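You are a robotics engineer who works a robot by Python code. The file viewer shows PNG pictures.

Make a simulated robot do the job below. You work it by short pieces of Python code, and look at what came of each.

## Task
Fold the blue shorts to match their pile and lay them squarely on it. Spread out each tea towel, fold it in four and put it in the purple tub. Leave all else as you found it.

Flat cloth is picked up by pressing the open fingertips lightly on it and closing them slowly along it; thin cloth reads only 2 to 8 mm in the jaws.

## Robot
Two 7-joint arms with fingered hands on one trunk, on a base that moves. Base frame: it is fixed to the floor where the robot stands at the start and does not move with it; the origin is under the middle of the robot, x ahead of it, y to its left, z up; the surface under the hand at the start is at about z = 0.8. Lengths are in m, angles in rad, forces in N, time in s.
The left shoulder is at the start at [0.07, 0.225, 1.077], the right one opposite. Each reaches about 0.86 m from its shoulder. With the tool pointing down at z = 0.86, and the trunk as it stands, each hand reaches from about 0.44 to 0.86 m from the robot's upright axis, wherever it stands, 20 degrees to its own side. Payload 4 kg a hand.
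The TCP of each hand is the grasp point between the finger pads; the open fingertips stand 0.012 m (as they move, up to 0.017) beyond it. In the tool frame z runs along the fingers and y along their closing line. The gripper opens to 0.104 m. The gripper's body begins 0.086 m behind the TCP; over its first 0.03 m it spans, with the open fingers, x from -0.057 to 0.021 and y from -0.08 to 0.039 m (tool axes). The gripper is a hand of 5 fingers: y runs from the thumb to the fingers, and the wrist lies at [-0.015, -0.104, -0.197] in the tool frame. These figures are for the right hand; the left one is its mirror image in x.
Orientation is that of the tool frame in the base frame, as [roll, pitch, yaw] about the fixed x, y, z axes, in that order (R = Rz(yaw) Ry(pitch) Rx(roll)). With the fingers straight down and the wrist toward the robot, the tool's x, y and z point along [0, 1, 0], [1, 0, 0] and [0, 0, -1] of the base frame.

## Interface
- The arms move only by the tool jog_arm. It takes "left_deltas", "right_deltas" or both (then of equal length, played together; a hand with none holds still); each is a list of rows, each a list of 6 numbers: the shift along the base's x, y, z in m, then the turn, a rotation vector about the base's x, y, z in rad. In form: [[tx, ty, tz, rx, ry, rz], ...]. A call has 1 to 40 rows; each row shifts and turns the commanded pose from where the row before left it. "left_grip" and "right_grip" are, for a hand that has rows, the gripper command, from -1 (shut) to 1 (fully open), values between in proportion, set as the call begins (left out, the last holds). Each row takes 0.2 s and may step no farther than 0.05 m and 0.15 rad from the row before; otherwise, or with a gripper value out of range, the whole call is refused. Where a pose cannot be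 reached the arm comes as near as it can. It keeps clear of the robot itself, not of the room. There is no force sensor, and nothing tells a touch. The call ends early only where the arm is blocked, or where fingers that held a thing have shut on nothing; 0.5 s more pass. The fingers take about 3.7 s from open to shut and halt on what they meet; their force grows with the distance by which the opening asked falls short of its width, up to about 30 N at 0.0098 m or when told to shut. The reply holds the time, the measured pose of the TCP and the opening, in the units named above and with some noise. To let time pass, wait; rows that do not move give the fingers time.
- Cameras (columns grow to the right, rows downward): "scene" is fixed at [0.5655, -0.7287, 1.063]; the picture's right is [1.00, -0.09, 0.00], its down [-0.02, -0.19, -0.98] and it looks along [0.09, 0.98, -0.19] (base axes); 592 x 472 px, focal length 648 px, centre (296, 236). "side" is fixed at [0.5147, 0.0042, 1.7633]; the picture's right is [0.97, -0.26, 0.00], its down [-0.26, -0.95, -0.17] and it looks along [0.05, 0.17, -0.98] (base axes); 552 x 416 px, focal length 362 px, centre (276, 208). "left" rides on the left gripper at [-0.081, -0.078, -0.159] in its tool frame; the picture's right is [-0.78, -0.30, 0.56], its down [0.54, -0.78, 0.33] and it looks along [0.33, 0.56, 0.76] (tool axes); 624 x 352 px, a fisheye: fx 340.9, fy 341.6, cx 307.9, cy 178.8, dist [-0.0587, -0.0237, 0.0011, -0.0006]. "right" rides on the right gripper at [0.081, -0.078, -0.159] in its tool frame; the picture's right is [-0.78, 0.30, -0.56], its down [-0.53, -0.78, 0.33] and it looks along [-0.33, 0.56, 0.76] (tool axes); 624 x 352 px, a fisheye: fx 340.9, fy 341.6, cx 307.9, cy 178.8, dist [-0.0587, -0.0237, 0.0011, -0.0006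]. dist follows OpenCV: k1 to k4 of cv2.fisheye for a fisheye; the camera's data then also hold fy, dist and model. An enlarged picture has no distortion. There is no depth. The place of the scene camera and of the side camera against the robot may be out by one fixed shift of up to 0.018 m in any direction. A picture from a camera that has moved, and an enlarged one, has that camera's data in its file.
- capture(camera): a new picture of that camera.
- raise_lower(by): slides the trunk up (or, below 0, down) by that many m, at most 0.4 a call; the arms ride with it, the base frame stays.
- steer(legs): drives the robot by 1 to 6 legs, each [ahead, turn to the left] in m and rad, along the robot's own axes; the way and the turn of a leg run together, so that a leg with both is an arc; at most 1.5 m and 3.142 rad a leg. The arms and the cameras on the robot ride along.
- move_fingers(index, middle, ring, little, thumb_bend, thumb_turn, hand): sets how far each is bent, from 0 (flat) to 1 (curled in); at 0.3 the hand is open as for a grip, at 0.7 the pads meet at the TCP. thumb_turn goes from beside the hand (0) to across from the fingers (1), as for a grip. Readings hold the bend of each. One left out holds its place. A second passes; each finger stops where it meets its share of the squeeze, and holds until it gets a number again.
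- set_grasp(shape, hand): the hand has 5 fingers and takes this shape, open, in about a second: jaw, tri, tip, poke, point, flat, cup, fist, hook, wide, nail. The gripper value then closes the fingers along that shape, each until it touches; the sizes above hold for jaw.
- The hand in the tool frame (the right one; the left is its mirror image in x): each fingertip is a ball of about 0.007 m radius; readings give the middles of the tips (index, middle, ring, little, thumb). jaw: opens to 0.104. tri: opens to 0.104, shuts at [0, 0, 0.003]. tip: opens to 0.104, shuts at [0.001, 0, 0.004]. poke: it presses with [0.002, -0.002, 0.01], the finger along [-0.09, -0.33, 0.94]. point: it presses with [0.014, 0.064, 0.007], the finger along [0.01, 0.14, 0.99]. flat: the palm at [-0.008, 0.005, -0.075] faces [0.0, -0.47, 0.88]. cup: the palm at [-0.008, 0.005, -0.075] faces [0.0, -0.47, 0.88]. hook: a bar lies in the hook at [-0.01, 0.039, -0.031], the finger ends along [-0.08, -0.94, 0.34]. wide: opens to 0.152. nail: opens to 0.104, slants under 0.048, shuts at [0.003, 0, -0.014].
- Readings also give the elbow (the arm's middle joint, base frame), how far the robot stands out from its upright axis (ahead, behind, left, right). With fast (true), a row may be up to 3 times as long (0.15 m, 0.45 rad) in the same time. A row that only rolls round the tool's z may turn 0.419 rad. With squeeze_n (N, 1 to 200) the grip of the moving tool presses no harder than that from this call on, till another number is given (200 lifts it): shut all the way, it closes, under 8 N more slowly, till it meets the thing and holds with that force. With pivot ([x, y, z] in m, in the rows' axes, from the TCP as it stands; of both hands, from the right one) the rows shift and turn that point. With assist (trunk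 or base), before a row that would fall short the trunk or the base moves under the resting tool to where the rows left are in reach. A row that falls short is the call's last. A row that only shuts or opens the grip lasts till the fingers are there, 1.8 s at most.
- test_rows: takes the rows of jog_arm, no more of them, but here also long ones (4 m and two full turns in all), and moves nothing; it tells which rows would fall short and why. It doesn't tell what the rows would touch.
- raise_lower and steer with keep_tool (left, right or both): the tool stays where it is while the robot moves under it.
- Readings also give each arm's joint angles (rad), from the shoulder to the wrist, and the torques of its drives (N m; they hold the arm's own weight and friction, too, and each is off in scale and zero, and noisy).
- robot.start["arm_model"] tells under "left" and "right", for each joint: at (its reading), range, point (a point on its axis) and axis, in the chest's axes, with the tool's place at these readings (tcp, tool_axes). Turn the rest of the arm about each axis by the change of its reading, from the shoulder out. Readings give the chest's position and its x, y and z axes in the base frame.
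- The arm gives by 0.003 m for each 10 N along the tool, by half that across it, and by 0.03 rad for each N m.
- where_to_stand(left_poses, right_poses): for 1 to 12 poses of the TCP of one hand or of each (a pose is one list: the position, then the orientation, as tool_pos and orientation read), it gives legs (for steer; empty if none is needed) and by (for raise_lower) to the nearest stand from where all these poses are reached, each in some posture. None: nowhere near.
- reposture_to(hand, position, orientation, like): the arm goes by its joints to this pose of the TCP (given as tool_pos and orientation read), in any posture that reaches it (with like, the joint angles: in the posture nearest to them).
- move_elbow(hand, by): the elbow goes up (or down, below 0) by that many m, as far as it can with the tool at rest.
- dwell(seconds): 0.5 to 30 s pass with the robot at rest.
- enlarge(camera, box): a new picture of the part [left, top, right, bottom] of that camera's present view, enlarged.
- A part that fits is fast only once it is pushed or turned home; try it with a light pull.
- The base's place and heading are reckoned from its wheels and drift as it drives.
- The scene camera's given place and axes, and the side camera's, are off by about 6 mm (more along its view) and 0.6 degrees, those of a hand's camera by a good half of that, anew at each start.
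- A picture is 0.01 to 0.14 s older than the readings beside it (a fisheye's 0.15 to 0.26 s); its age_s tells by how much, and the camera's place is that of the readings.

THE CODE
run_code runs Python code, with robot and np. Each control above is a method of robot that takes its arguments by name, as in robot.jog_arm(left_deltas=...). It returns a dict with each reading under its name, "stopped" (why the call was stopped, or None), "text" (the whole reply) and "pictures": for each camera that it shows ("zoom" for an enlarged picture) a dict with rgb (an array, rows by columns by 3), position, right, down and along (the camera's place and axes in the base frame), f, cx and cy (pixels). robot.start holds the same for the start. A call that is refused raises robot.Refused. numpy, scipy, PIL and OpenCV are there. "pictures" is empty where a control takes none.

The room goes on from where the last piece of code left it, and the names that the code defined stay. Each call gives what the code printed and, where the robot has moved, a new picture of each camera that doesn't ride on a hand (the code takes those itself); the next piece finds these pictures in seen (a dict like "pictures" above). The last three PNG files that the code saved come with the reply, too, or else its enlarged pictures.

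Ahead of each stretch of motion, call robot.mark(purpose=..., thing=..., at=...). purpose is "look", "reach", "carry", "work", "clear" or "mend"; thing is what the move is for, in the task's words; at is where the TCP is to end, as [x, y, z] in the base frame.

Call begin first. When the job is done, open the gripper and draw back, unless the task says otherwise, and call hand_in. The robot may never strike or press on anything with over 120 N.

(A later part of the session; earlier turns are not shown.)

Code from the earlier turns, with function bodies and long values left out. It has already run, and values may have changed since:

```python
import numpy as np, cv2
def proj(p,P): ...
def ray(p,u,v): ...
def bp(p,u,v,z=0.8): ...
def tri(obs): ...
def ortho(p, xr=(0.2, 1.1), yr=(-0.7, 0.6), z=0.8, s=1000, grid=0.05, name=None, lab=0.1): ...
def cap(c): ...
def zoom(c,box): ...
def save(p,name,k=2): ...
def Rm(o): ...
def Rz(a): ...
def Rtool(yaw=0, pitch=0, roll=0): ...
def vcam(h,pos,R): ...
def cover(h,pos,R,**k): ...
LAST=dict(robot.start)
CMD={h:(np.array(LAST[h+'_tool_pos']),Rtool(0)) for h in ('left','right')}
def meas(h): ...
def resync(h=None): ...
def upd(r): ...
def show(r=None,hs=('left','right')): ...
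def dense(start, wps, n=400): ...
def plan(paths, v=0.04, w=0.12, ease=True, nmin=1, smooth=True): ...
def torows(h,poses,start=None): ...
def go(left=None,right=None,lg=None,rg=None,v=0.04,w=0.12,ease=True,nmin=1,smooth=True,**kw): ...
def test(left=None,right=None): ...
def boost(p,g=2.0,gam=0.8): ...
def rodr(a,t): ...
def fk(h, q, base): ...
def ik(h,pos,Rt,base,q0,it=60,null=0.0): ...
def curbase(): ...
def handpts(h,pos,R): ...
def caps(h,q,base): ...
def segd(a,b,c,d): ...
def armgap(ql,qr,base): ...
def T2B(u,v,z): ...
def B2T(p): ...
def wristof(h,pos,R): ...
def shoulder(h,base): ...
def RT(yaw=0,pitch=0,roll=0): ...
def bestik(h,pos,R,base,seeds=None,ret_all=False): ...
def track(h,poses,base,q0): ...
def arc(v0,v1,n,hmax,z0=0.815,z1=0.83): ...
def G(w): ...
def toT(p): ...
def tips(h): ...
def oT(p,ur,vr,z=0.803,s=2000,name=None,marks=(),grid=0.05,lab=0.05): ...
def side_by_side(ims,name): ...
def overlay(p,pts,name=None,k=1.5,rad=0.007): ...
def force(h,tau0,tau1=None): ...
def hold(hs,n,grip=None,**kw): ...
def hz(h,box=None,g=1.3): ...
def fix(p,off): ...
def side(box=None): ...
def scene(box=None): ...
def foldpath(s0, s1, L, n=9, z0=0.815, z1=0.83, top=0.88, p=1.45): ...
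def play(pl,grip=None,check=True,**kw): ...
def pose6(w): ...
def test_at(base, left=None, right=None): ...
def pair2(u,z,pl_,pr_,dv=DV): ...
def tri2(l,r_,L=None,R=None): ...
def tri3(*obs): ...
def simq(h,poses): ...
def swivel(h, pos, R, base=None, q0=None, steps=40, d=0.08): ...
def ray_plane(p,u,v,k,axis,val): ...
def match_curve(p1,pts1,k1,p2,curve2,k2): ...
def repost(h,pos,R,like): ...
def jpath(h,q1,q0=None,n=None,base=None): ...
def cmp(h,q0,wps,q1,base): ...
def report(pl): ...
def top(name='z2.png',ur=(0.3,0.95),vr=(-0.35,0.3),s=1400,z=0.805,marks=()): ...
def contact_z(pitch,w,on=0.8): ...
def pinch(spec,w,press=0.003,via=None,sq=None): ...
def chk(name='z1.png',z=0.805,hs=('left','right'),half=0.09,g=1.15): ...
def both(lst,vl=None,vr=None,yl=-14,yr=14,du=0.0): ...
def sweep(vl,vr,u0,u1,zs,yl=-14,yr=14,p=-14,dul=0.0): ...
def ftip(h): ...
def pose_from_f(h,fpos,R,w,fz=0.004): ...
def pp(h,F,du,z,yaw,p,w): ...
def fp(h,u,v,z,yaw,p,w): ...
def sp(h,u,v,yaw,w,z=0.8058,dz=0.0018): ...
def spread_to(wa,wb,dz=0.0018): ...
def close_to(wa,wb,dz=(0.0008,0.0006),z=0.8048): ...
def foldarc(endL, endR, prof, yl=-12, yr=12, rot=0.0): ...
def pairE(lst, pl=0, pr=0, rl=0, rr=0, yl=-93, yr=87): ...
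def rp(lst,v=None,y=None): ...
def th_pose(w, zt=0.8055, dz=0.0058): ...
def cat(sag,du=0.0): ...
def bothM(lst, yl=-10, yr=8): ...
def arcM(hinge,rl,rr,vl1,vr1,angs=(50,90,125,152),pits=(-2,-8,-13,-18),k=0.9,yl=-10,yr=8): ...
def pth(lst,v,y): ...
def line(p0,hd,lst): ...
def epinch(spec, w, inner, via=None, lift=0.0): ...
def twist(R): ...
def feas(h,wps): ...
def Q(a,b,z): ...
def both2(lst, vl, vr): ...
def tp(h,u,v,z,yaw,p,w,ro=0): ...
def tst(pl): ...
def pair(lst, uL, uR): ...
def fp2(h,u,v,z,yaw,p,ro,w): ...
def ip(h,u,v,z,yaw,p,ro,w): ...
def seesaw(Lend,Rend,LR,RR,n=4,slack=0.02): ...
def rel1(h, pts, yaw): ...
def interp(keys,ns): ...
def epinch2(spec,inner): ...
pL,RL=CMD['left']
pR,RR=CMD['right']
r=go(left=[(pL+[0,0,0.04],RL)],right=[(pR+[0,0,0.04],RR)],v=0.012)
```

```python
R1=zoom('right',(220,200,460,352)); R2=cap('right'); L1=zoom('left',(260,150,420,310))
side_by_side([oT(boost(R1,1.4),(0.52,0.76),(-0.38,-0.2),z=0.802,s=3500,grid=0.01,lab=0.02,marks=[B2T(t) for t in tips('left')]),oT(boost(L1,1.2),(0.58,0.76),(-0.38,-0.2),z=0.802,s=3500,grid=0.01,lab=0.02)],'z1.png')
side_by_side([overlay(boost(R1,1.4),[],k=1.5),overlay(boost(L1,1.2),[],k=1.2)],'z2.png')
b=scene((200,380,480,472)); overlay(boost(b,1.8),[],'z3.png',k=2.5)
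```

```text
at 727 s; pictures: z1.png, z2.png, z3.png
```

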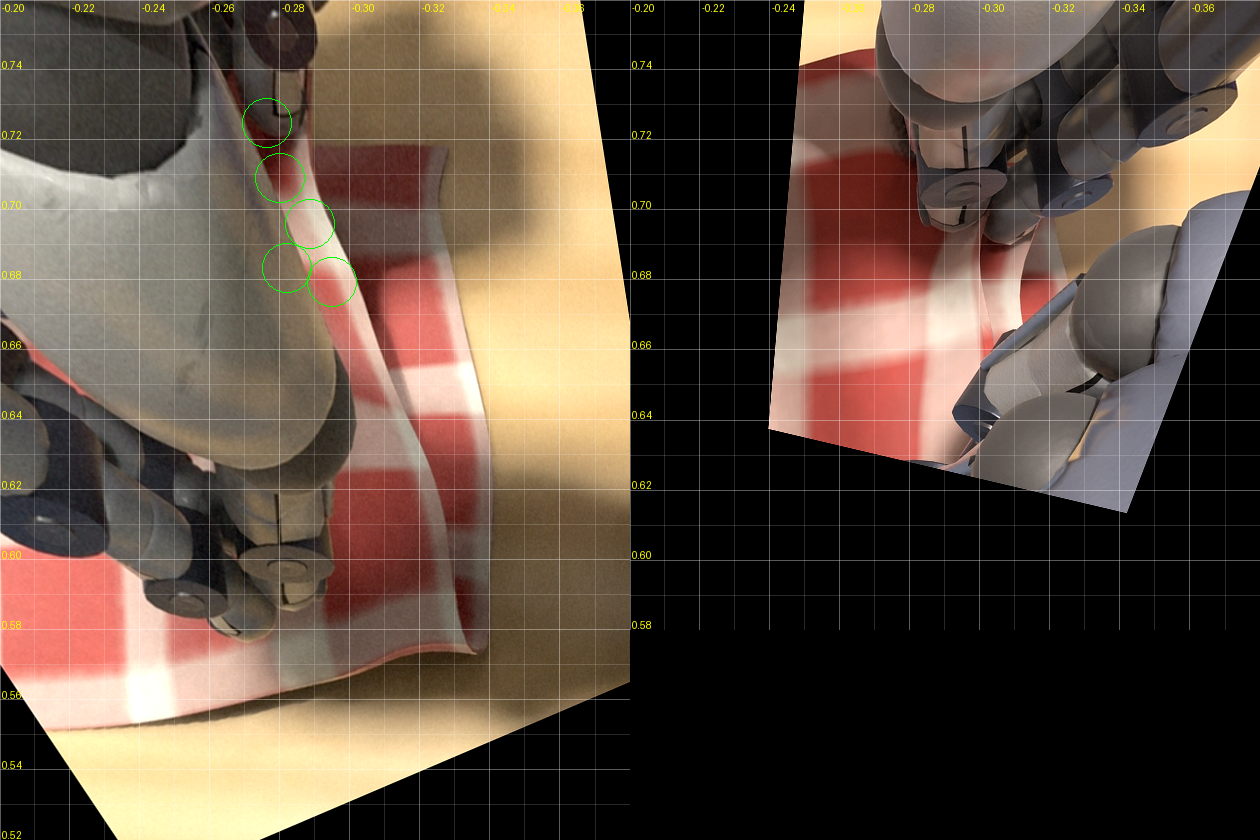

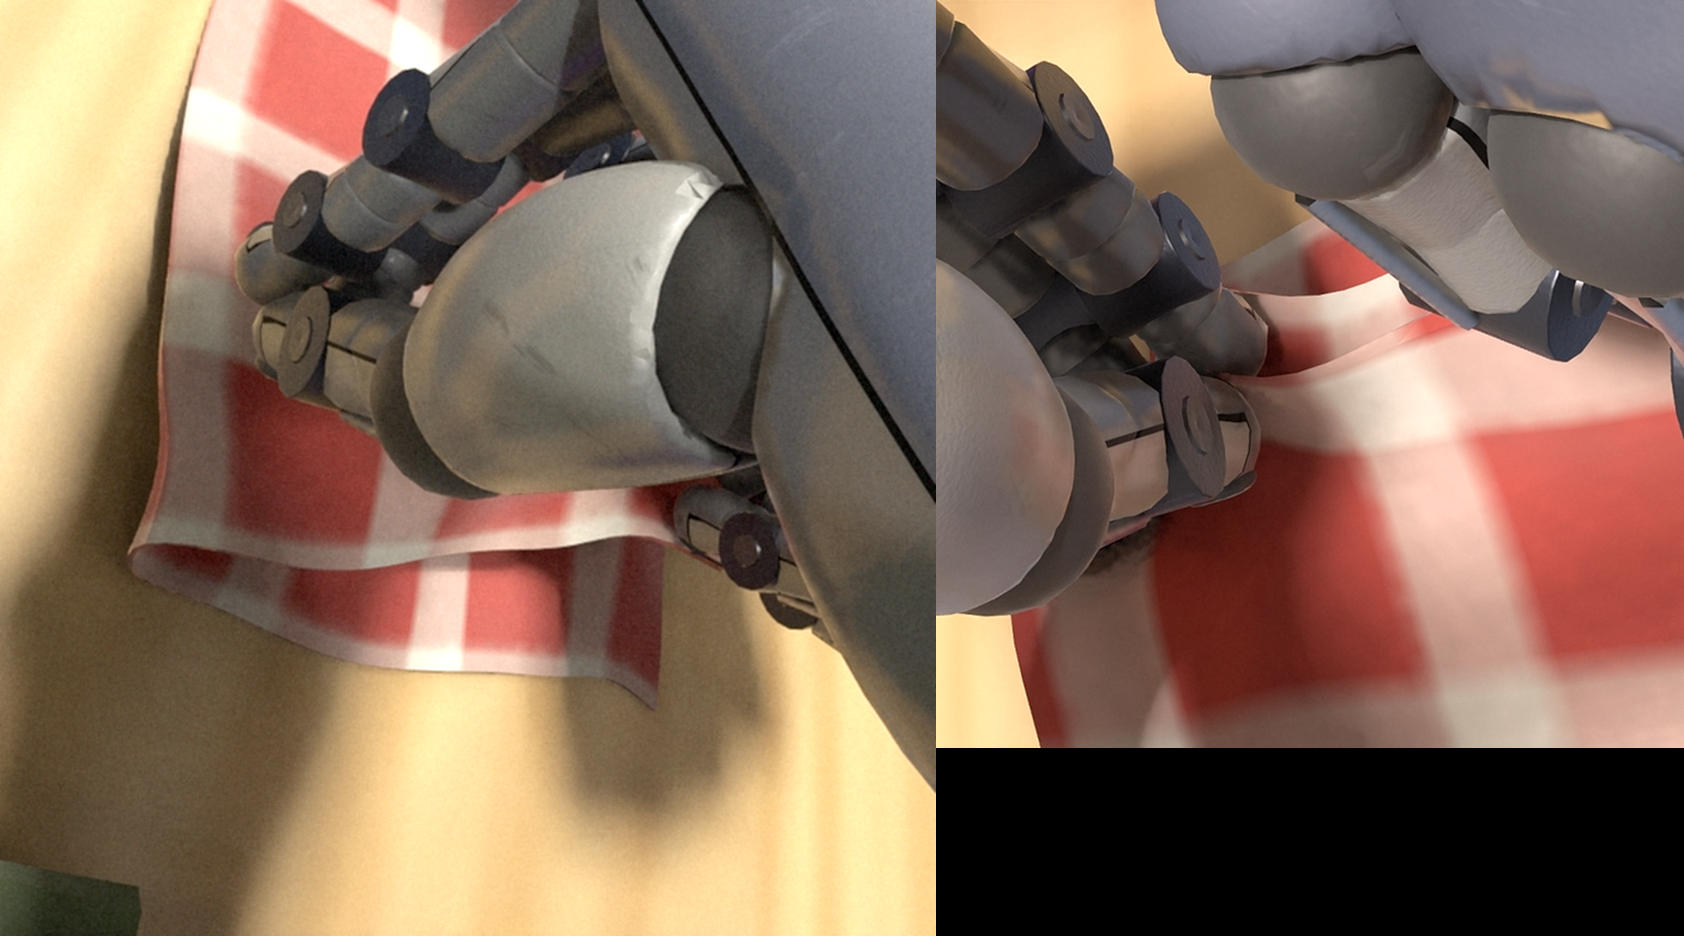

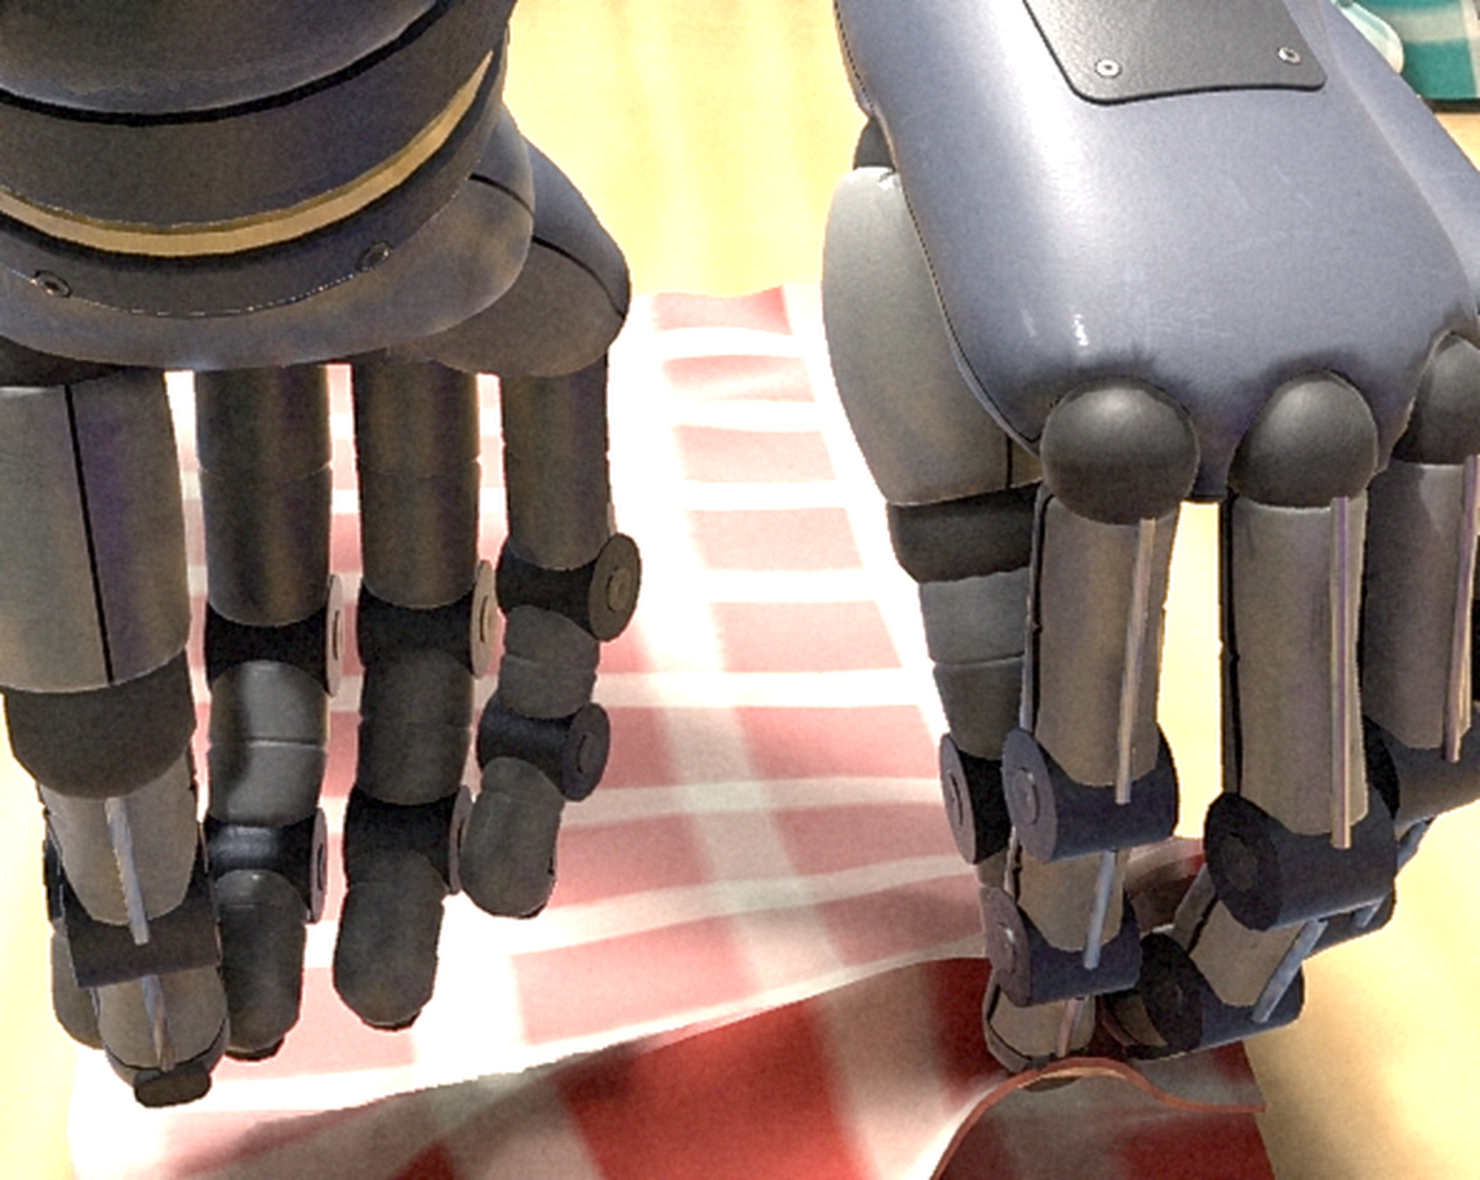

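```python
robot.mark(purpose='mend',thing='red tea towel, corner laid back',at=list(T2B(0.684,-0.30,0.817)))
KL=[(0.681,-0.280,0.848,-2,0.0),(0.678,-0.282,0.8145,-2,0.0)]
r=go(left=[tp('left',0.678,-0.282,0.8145,-74,-2,0.0)],right=[(T2B(0.572,-0.25,0.875),RT(86,1))],rg=G(0.07),v=0.015)
K=[(0.678,-0.282,0.8145,-2,0.0),(0.678,-0.283,0.8145,-2,0.036),(0.68,-0.288,0.817,-2,0.045)]
pl={'left':rel1('left',interp(K,(6,2)),-74)}
r=play(pl,{'left':G(0.07)},check=False)
robot.mark(purpose='reach',thing='red tea towel, middle of the strip',at=list(T2B(0.684,-0.104,0.81)))
Lw=[(T2B(0.688,-0.30,0.85),RT(-76,0)),(T2B(0.686,-0.20,0.865),RT(-83,0)),(T2B(0.684,-0.104,0.85),RT(-88,0))]
Rw=[(T2B(0.572,-0.22,0.875),RT(86,1)),(T2B(0.572,-0.16,0.87),RT(86,1)),(T2B(0.572,-0.104,0.85),RT(88,0))]
pl=plan({'left':Lw,'right':Rw},v=0.035); report(pl)
r=play(pl); show(r)
chk('z1.png',z=0.806,half=0.09)
top('z2.png',ur=(0.45,0.80),vr=(-0.38,0.22),s=2000)
side_by_side([overlay(boost(cap('left'),1.1),[],k=1.5),overlay(boost(cap('right'),1.2),[],k=1.5)],'z3.png')
```

```text
left 8 rows; ikerr 0.0002 elbow end [0.45 0.17 1.13] minz 1.13 max v 0.17 wrist minz 1.04 q end [ 1.04  0.38 -1.36  1.05  1.72 -0.97 -1.11] margin [1.87 0.23 1.11 0.56 1.14 1.04 1.89] max step 0.19
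right 8 rows; ikerr 0.0003 elbow end [ 0.49 -0.46  1.21] minz 1.21 max v -0.46 wrist minz 1.05 q end [ 1.35  0.29 -2.02  1.47  1.75 -0.44 -0.55] margin [1.57 0.69 0.54 0.84 1.   1.5  2.19] max step 0.1
span [0.112 0.143] gap -0.061
t 733.4 stopped: None base [0.0964, -0.1605, -0.067] chest z 1.2845
  left [ 0.6759 -0.1465  0.8502] err [-0.5 -0.9  0.2] 0.3deg w 0.0692 q [1.047, 0.377, -1.375, 1.047, 1.742, -0.96, -1.112] elb [0.461, 0.145, 1.131]
  right [ 0.5624 -0.1385  0.8513] err [-2.2  0.2  1.3] 0.4deg w 0.0676 q [1.358, 0.291, -2.028, 1.482, 1.738, -0.44, -0.517] elb [0.458, -0.487, 1.208]
at 733 s; pictures: scene, side, z1.png, z2.png, z3.png
```

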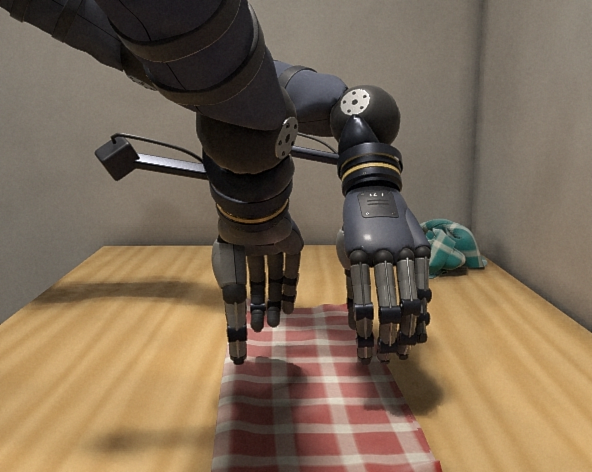

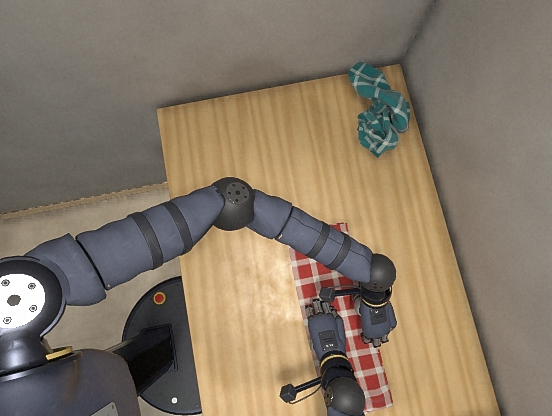

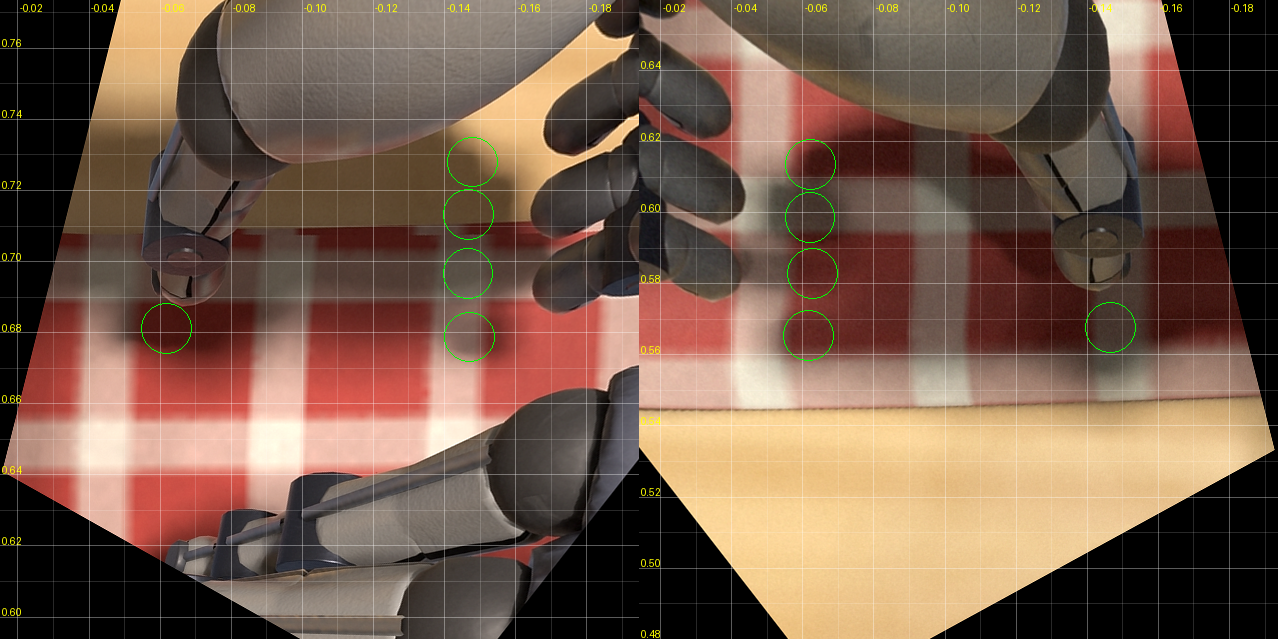

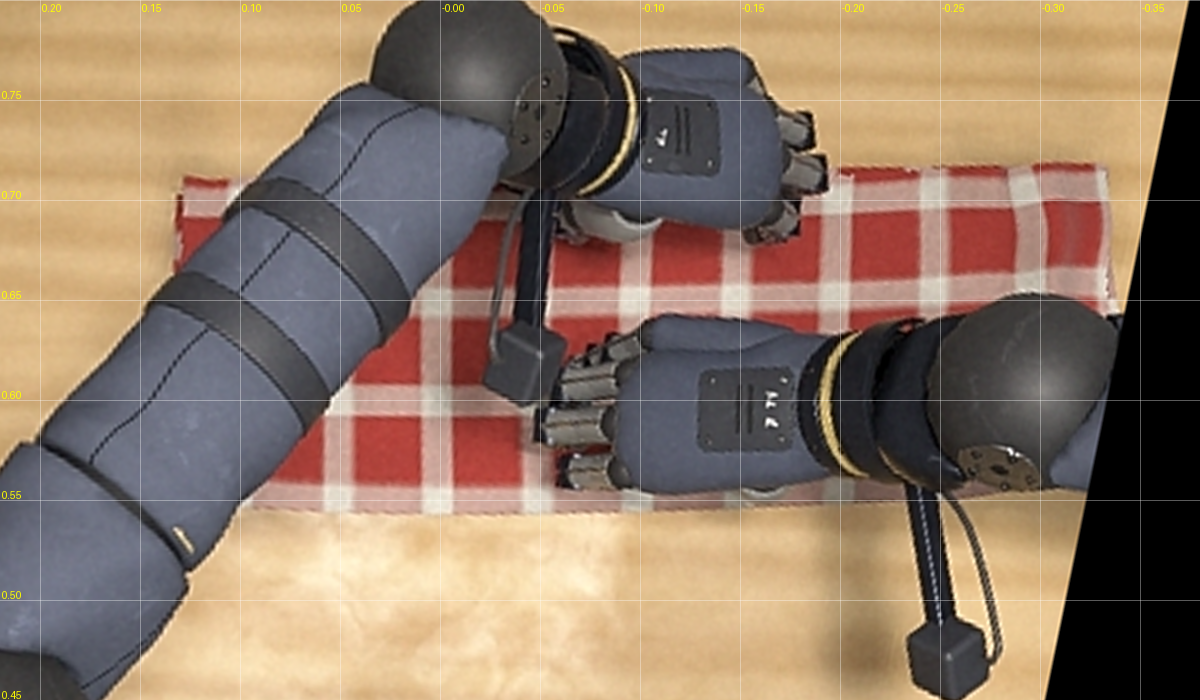

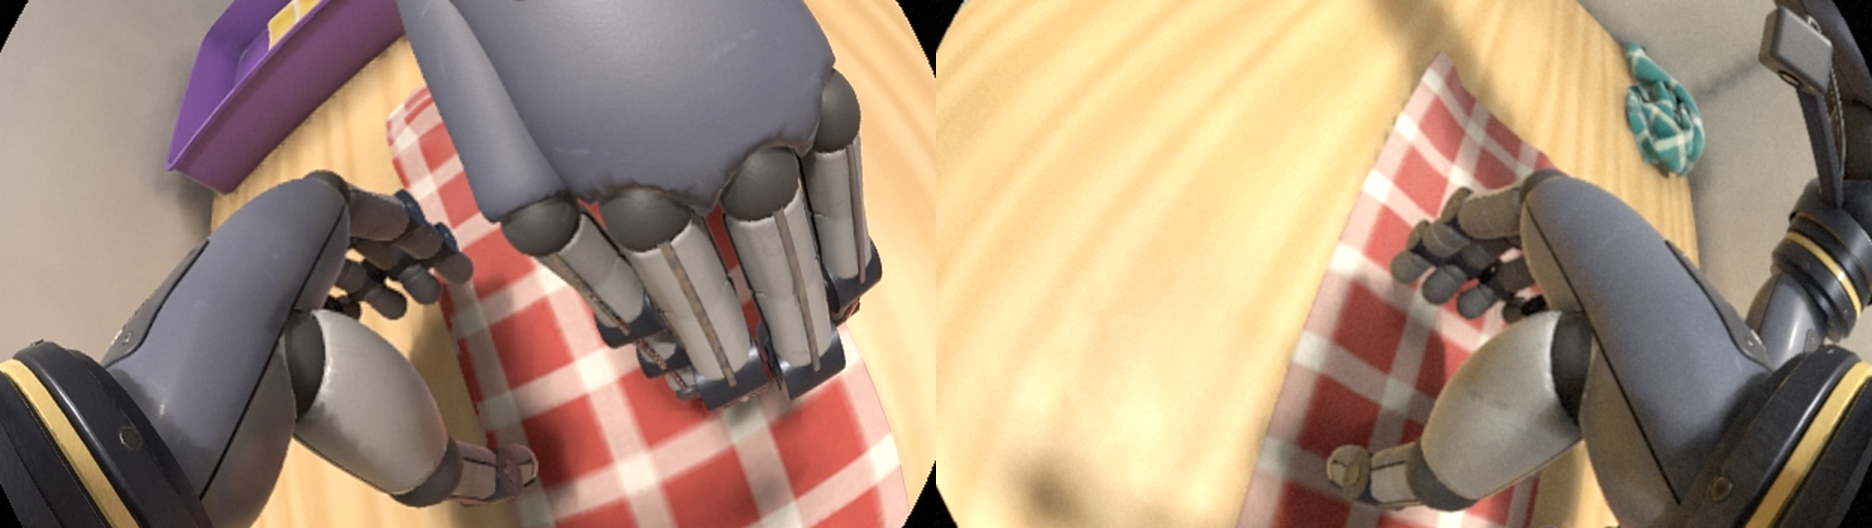

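```python
RLc,RRc=RT(-88,0.8),RT(88,0.8)
Lw=[(T2B(0.684,-0.101,0.826),RLc),(T2B(0.684,-0.101,0.8105),RLc)]
Rw=[(T2B(0.575,-0.105,0.825),RRc),(T2B(0.575,-0.105,0.8095),RRc)]
pl=plan({'left':Lw,'right':Rw},v=0.02); report(pl)
r=play(pl); show(r)
r=hold(['left','right'],12,{'left':-1,'right':-1},check=False); show(r)
for h in ('left','right'): print(np.array(LAST[h+'_fingertips'])[:,1])
side_by_side([hz('left'),hz('right')],'z1.png')
b=scene((170,250,470,472)); overlay(boost(b,1.4),[],'z2.png',k=2)
```

```text
left 4 rows; ikerr 0.0001 elbow end [0.45 0.16 1.11] minz 1.11 max v 0.17 wrist minz 1.01 q end [ 0.98  0.33 -1.35  0.92  1.77 -0.93 -1.25] margin [1.93 0.73 1.2  0.88 1.09 1.05 1.76] max step 0.05
right 4 rows; ikerr 0.0001 elbow end [ 0.48 -0.45  1.17] minz 1.17 max v -0.45 wrist minz 1.01 q end [ 1.23  0.27 -1.98  1.35  1.79 -0.43 -0.69] margin [1.64 0.67 0.55 1.07 1.07 1.56 2.31] max step 0.05
span [0.109 0.111] gap 0.009
t 734.7 stopped: None base [0.0964, -0.1605, -0.067] chest z 1.2851
  left [ 0.6757 -0.1437  0.8128] err [-0.9 -1.1  2.3] 0.3deg w 0.0692 q [0.993, 0.333, -1.372, 0.925, 1.789, -0.922, -1.244] elb [0.455, 0.132, 1.115]
  right [ 0.5657 -0.1387  0.8129] err [-1.8  1.2  3.4] 0.4deg w 0.0676 q [1.241, 0.272, -1.986, 1.367, 1.772, -0.435, -0.654] elb [0.449, -0.4799, 1.173]
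t 740.4 stopped: None base [0.0964, -0.1605, -0.067] chest z 1.285
  left [ 0.676  -0.1437  0.8132] err [-0.6 -1.1  2.7] 0.2deg w 0.0 q [0.995, 0.332, -1.372, 0.923, 1.787, -0.923, -1.243] elb [0.455, 0.131, 1.115]
  right [ 0.5665 -0.1385  0.8137] err [-1.   1.4  4.2] 0.5deg w 0.0 q [1.243, 0.272, -1.988, 1.367, 1.77, -0.435, -0.651] elb [0.45, -0.48, 1.174]
[ 0.0021  0.0016 -0.001   0.0022 -0.0144]
[ 0.0011  0.0009  0.0011  0.041  -0.0141]
at 740 s; pictures: scene, side, z1.png, z2.png
```

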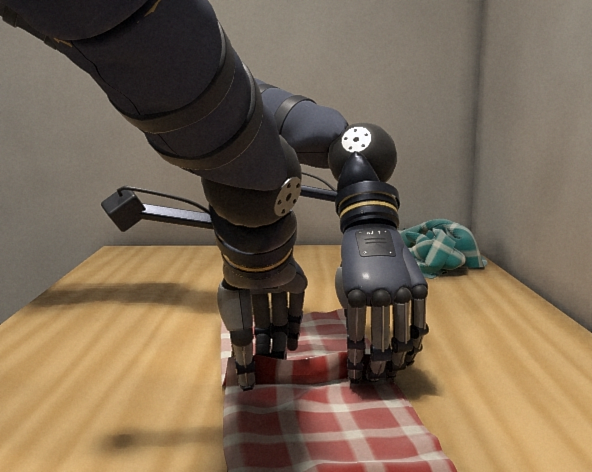

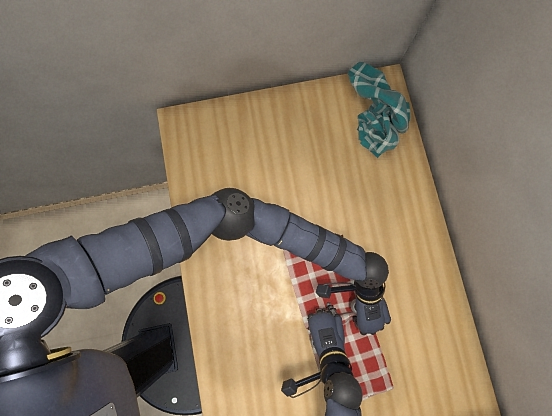

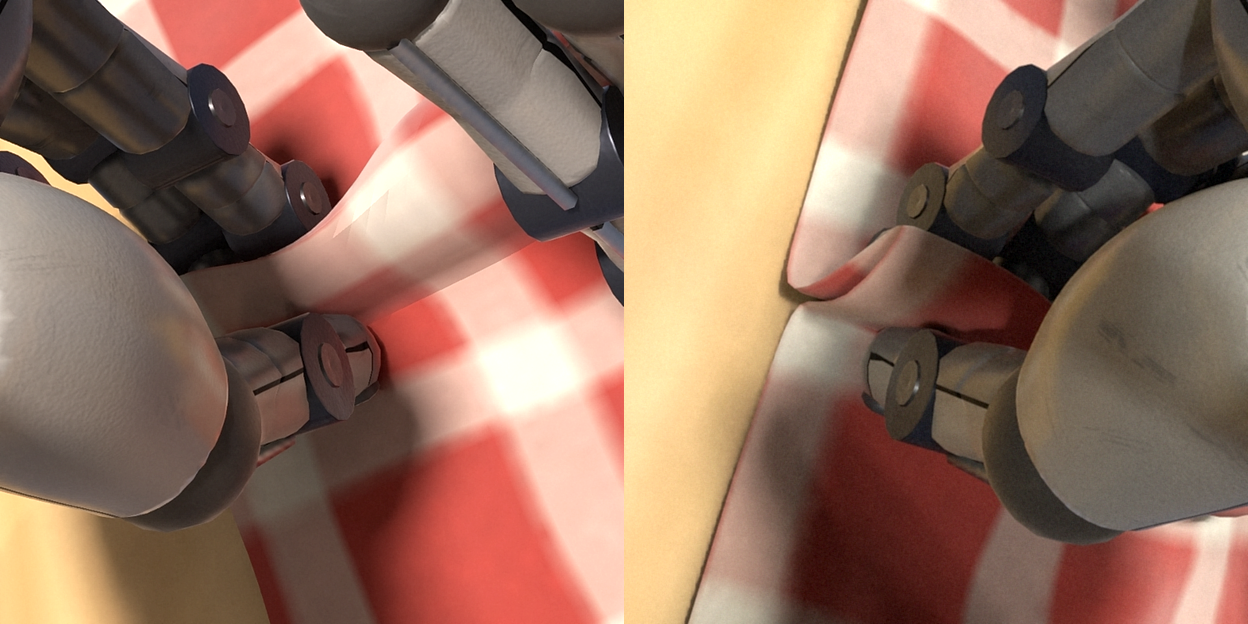

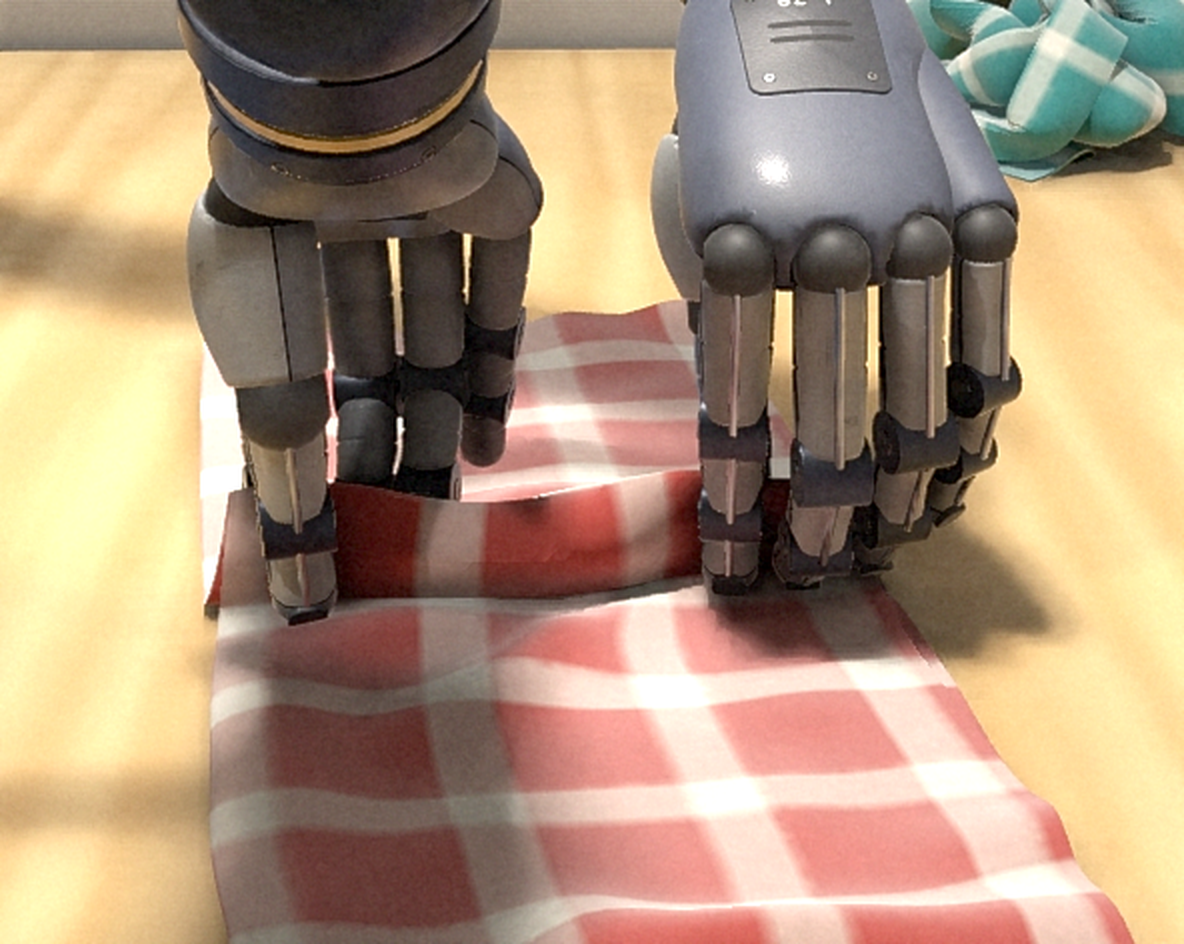

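```python
robot.mark(purpose='work',thing='red tea towel, second fold',at=list(T2B(0.684,-0.175,0.83)))
pl=plan({'left':[(T2B(0.684,-0.085,0.885),RLc)],'right':[(T2B(0.575,-0.089,0.884),RRc)]},v=0.018); report(pl)
r=play(pl); show(r)
for h in ('left','right'): print(np.array(LAST[h+'_fingertips'])[:,1])
side_by_side([hz('left'),hz('right')],'z1.png')
b=scene((170,220,470,472)); overlay(boost(b,1.4),[],'z2.png',k=2)
top('z3.png',ur=(0.45,0.80),vr=(-0.38,0.22),s=2000)
```

```text
left 6 rows; ikerr 0.0001 elbow end [0.45 0.2  1.15] minz 1.12 max v 0.2 wrist minz 1.01 q end [ 1.09  0.46 -1.37  1.14  1.78 -0.99 -1.09] margin [1.87 0.75 1.19 0.91 1.07 1.02 1.77] max step 0.05
right 6 rows; ikerr 0.0001 elbow end [ 0.49 -0.46  1.22] minz 1.17 max v -0.45 wrist minz 1.01 q end [ 1.4   0.28 -1.99  1.5   1.76 -0.48 -0.5 ] margin [1.57 0.68 0.58 1.01 1.08 1.53 2.33] max step 0.05
span [0.109 0.109] gap 0.009
t 741.9 stopped: None base [0.0964, -0.1605, -0.067] chest z 1.2844
  left [ 0.677  -0.1269  0.8852] err [-0.5 -0.3  0.2] 0.3deg w 0.0 q [1.089, 0.468, -1.368, 1.159, 1.768, -0.986, -1.077] elb [0.459, 0.173, 1.147]
  right [ 0.5671 -0.1233  0.8846] err [-1.4  0.6  0.6] 0.5deg w 0.0 q [1.422, 0.274, -2.014, 1.515, 1.752, -0.464, -0.464] elb [0.464, -0.482, 1.228]
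[ 0.0021  0.0016 -0.001   0.0022 -0.0144]
[ 0.0011  0.0022  0.0011  0.041  -0.0141]
at 742 s; pictures: scene, side, z1.png, z2.png, z3.png
```

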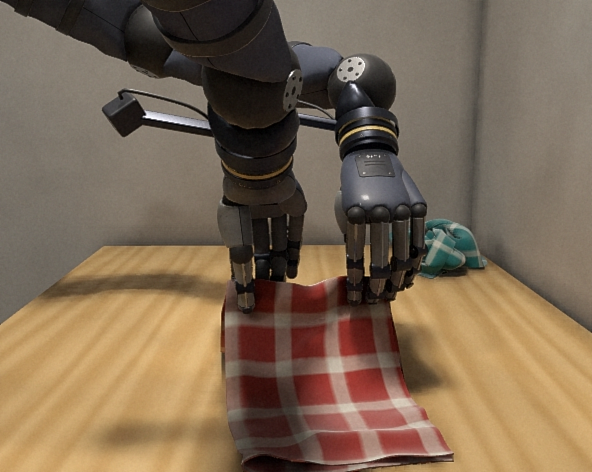

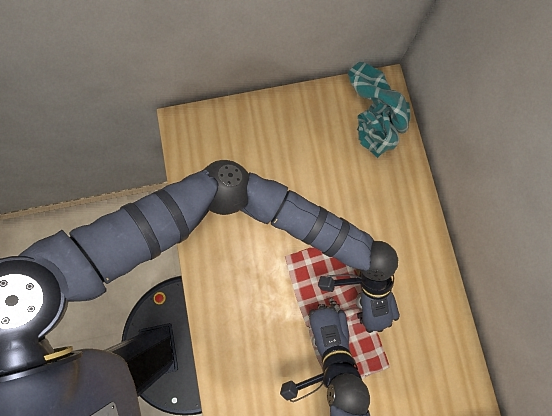

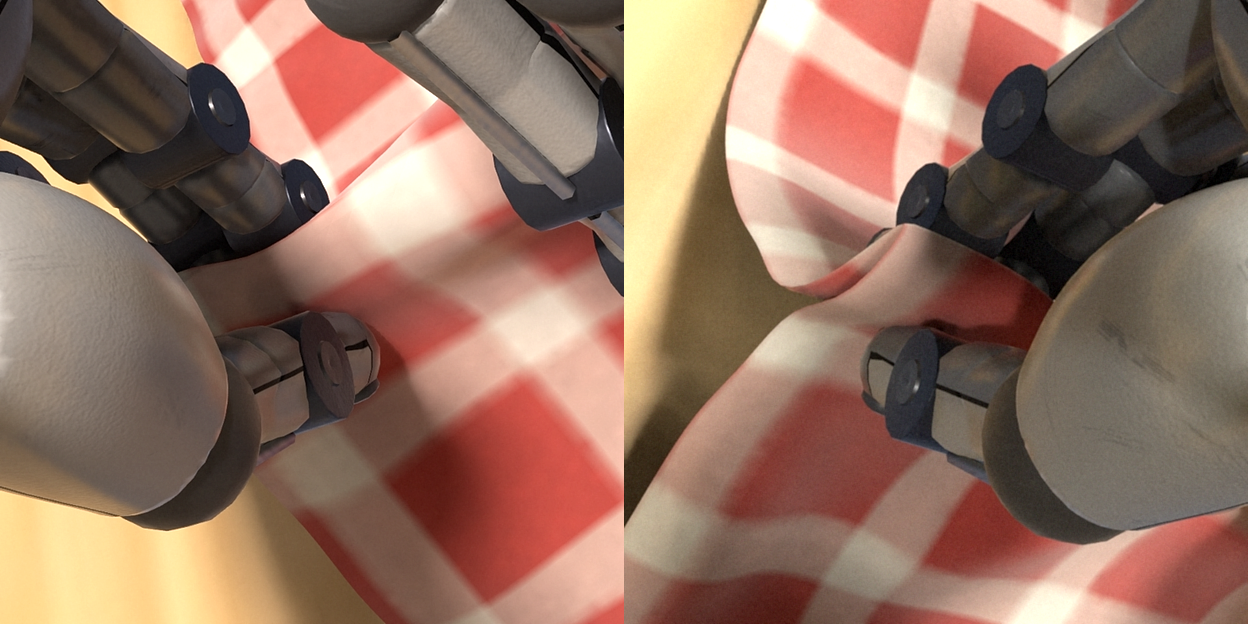

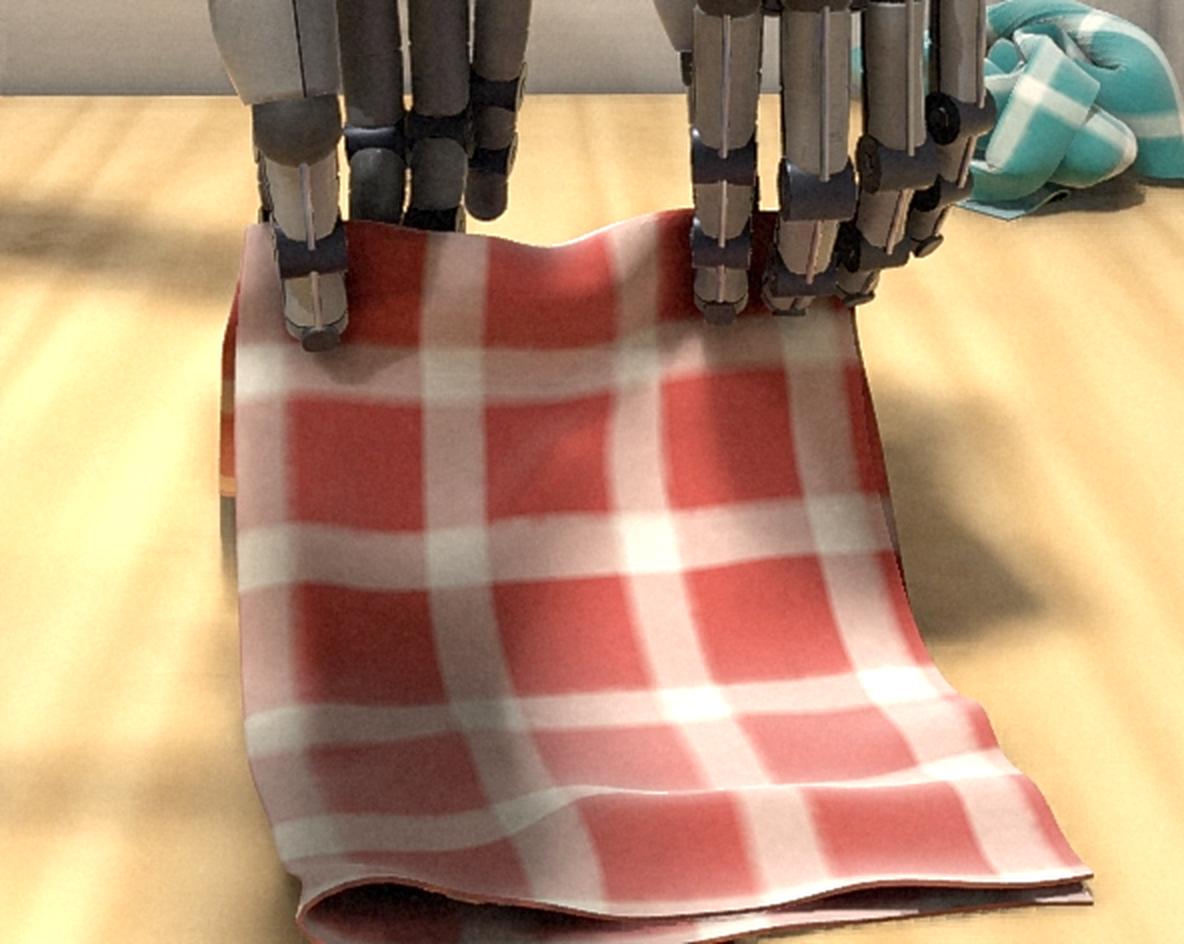

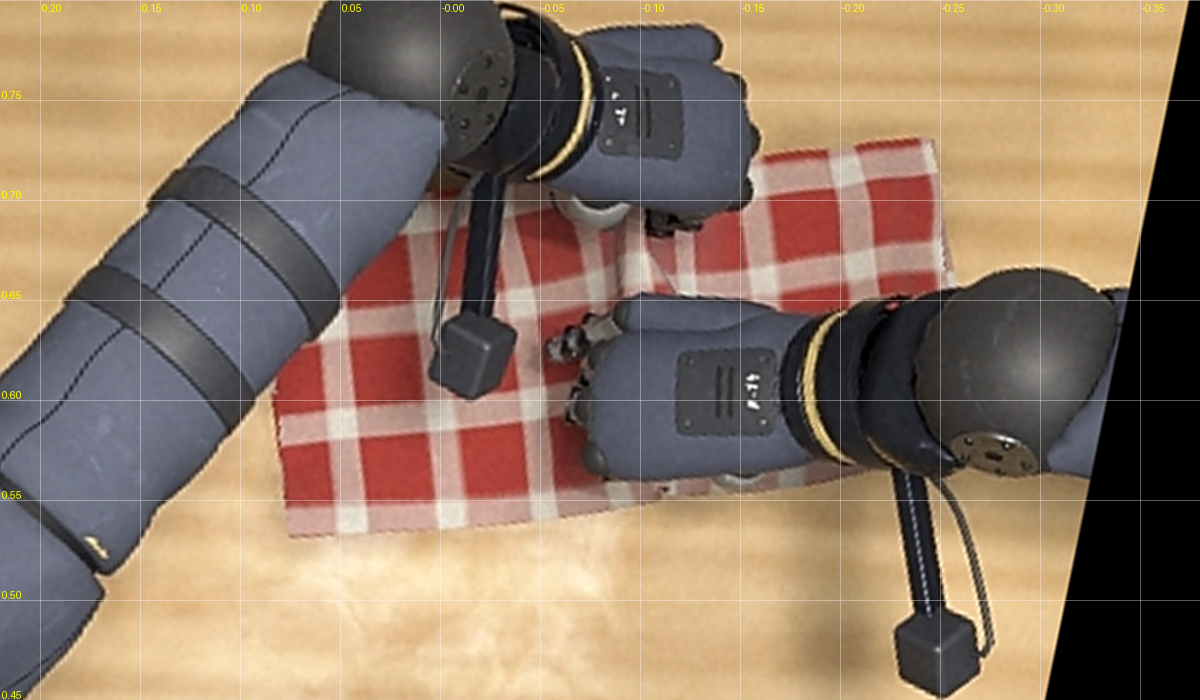

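```python
Lw=[(T2B(0.684,-0.03,0.96),RT(-88,0)),(T2B(0.685,0.055,1.04),RT(-88,0))]
Rw=[(T2B(0.575,-0.024,0.96),RT(88,0)),(T2B(0.574,0.066,1.04),RT(88,0))]
pl=plan({'left':Lw,'right':Rw},v=0.025); report(pl); print(tst(pl))
gap=min(armgap(a,c,curbase()) for a,c in zip(track('left',pl['left'],curbase(),LAST['left_joint angles'])[0],track('right',pl['right'],curbase(),LAST['right_joint angles'])[0]))
```

```text
left 10 rows; ikerr 0.0001 elbow end [0.42 0.29 1.22] minz 1.15 max v 0.29 wrist minz 1.09 q end [ 1.29  0.79 -1.26  1.33  1.92 -1.31 -1.09] margin [1.67 0.89 1.2  1.14 0.94 0.7  1.91] max step 0.04
right 10 rows; ikerr 0.0003 elbow end [ 0.5  -0.33  1.31] minz 1.23 max v -0.33 wrist minz 1.09 q end [ 1.65 -0.1  -1.83  1.29  1.89 -0.7  -0.27] margin [1.31 0.31 0.56 1.   0.97 1.3  2.54] max step 0.05
span [0.109 0.112] gap 0.009
every row is in reach
left fingertips at the last pose, as now bent (base frame): [[0.679, 0.01, 1.036], [0.696, 0.01, 1.037], [0.714, 0.013, 1.039], [0.729, 0.009, 1.052], [0.685, 0.026, 1.037]]
right fingertips at the last pose, as now bent (base frame): [[0
at 742 s; pictures: scene, side
```

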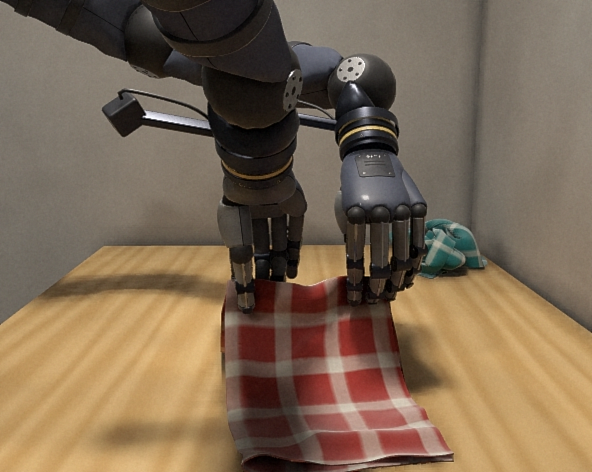

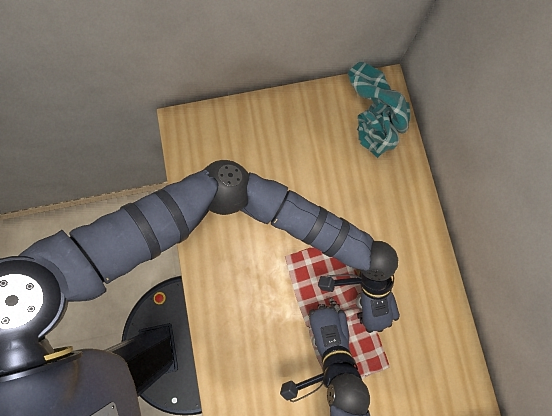

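```python
r=play(pl); show(r)
b=scene((170,90,430,350)); overlay(boost(b,1.5),[],'z1.png',k=2)
side_by_side([overlay(boost(zoom('left',(200,100,460,352)),1.1),[],k=1.2),overlay(boost(zoom('right',(160,100,420,352)),1.2),[],k=1.2)],'z2.png')
```

```text
t 744.6 stopped: None base [0.0964, -0.1605, -0.067] chest z 1.2842
  left [0.686  0.0125 1.0403] err [-1.1 -0.6  0.3] 0.4deg w 0.0 q [1.304, 0.796, -1.278, 1.33, 1.934, -1.3, -1.089] elb [0.432, 0.266, 1.225]
  right [0.5754 0.0315 1.0413] err [-1.6  0.7  1.3] 0.3deg w 0.0 q [1.604, -0.084, -1.761, 1.299, 1.799, -0.764, -0.234] elb [0.481, -0.363, 1.292]
at 746 s; pictures: scene, side, z1.png, z2.png
```

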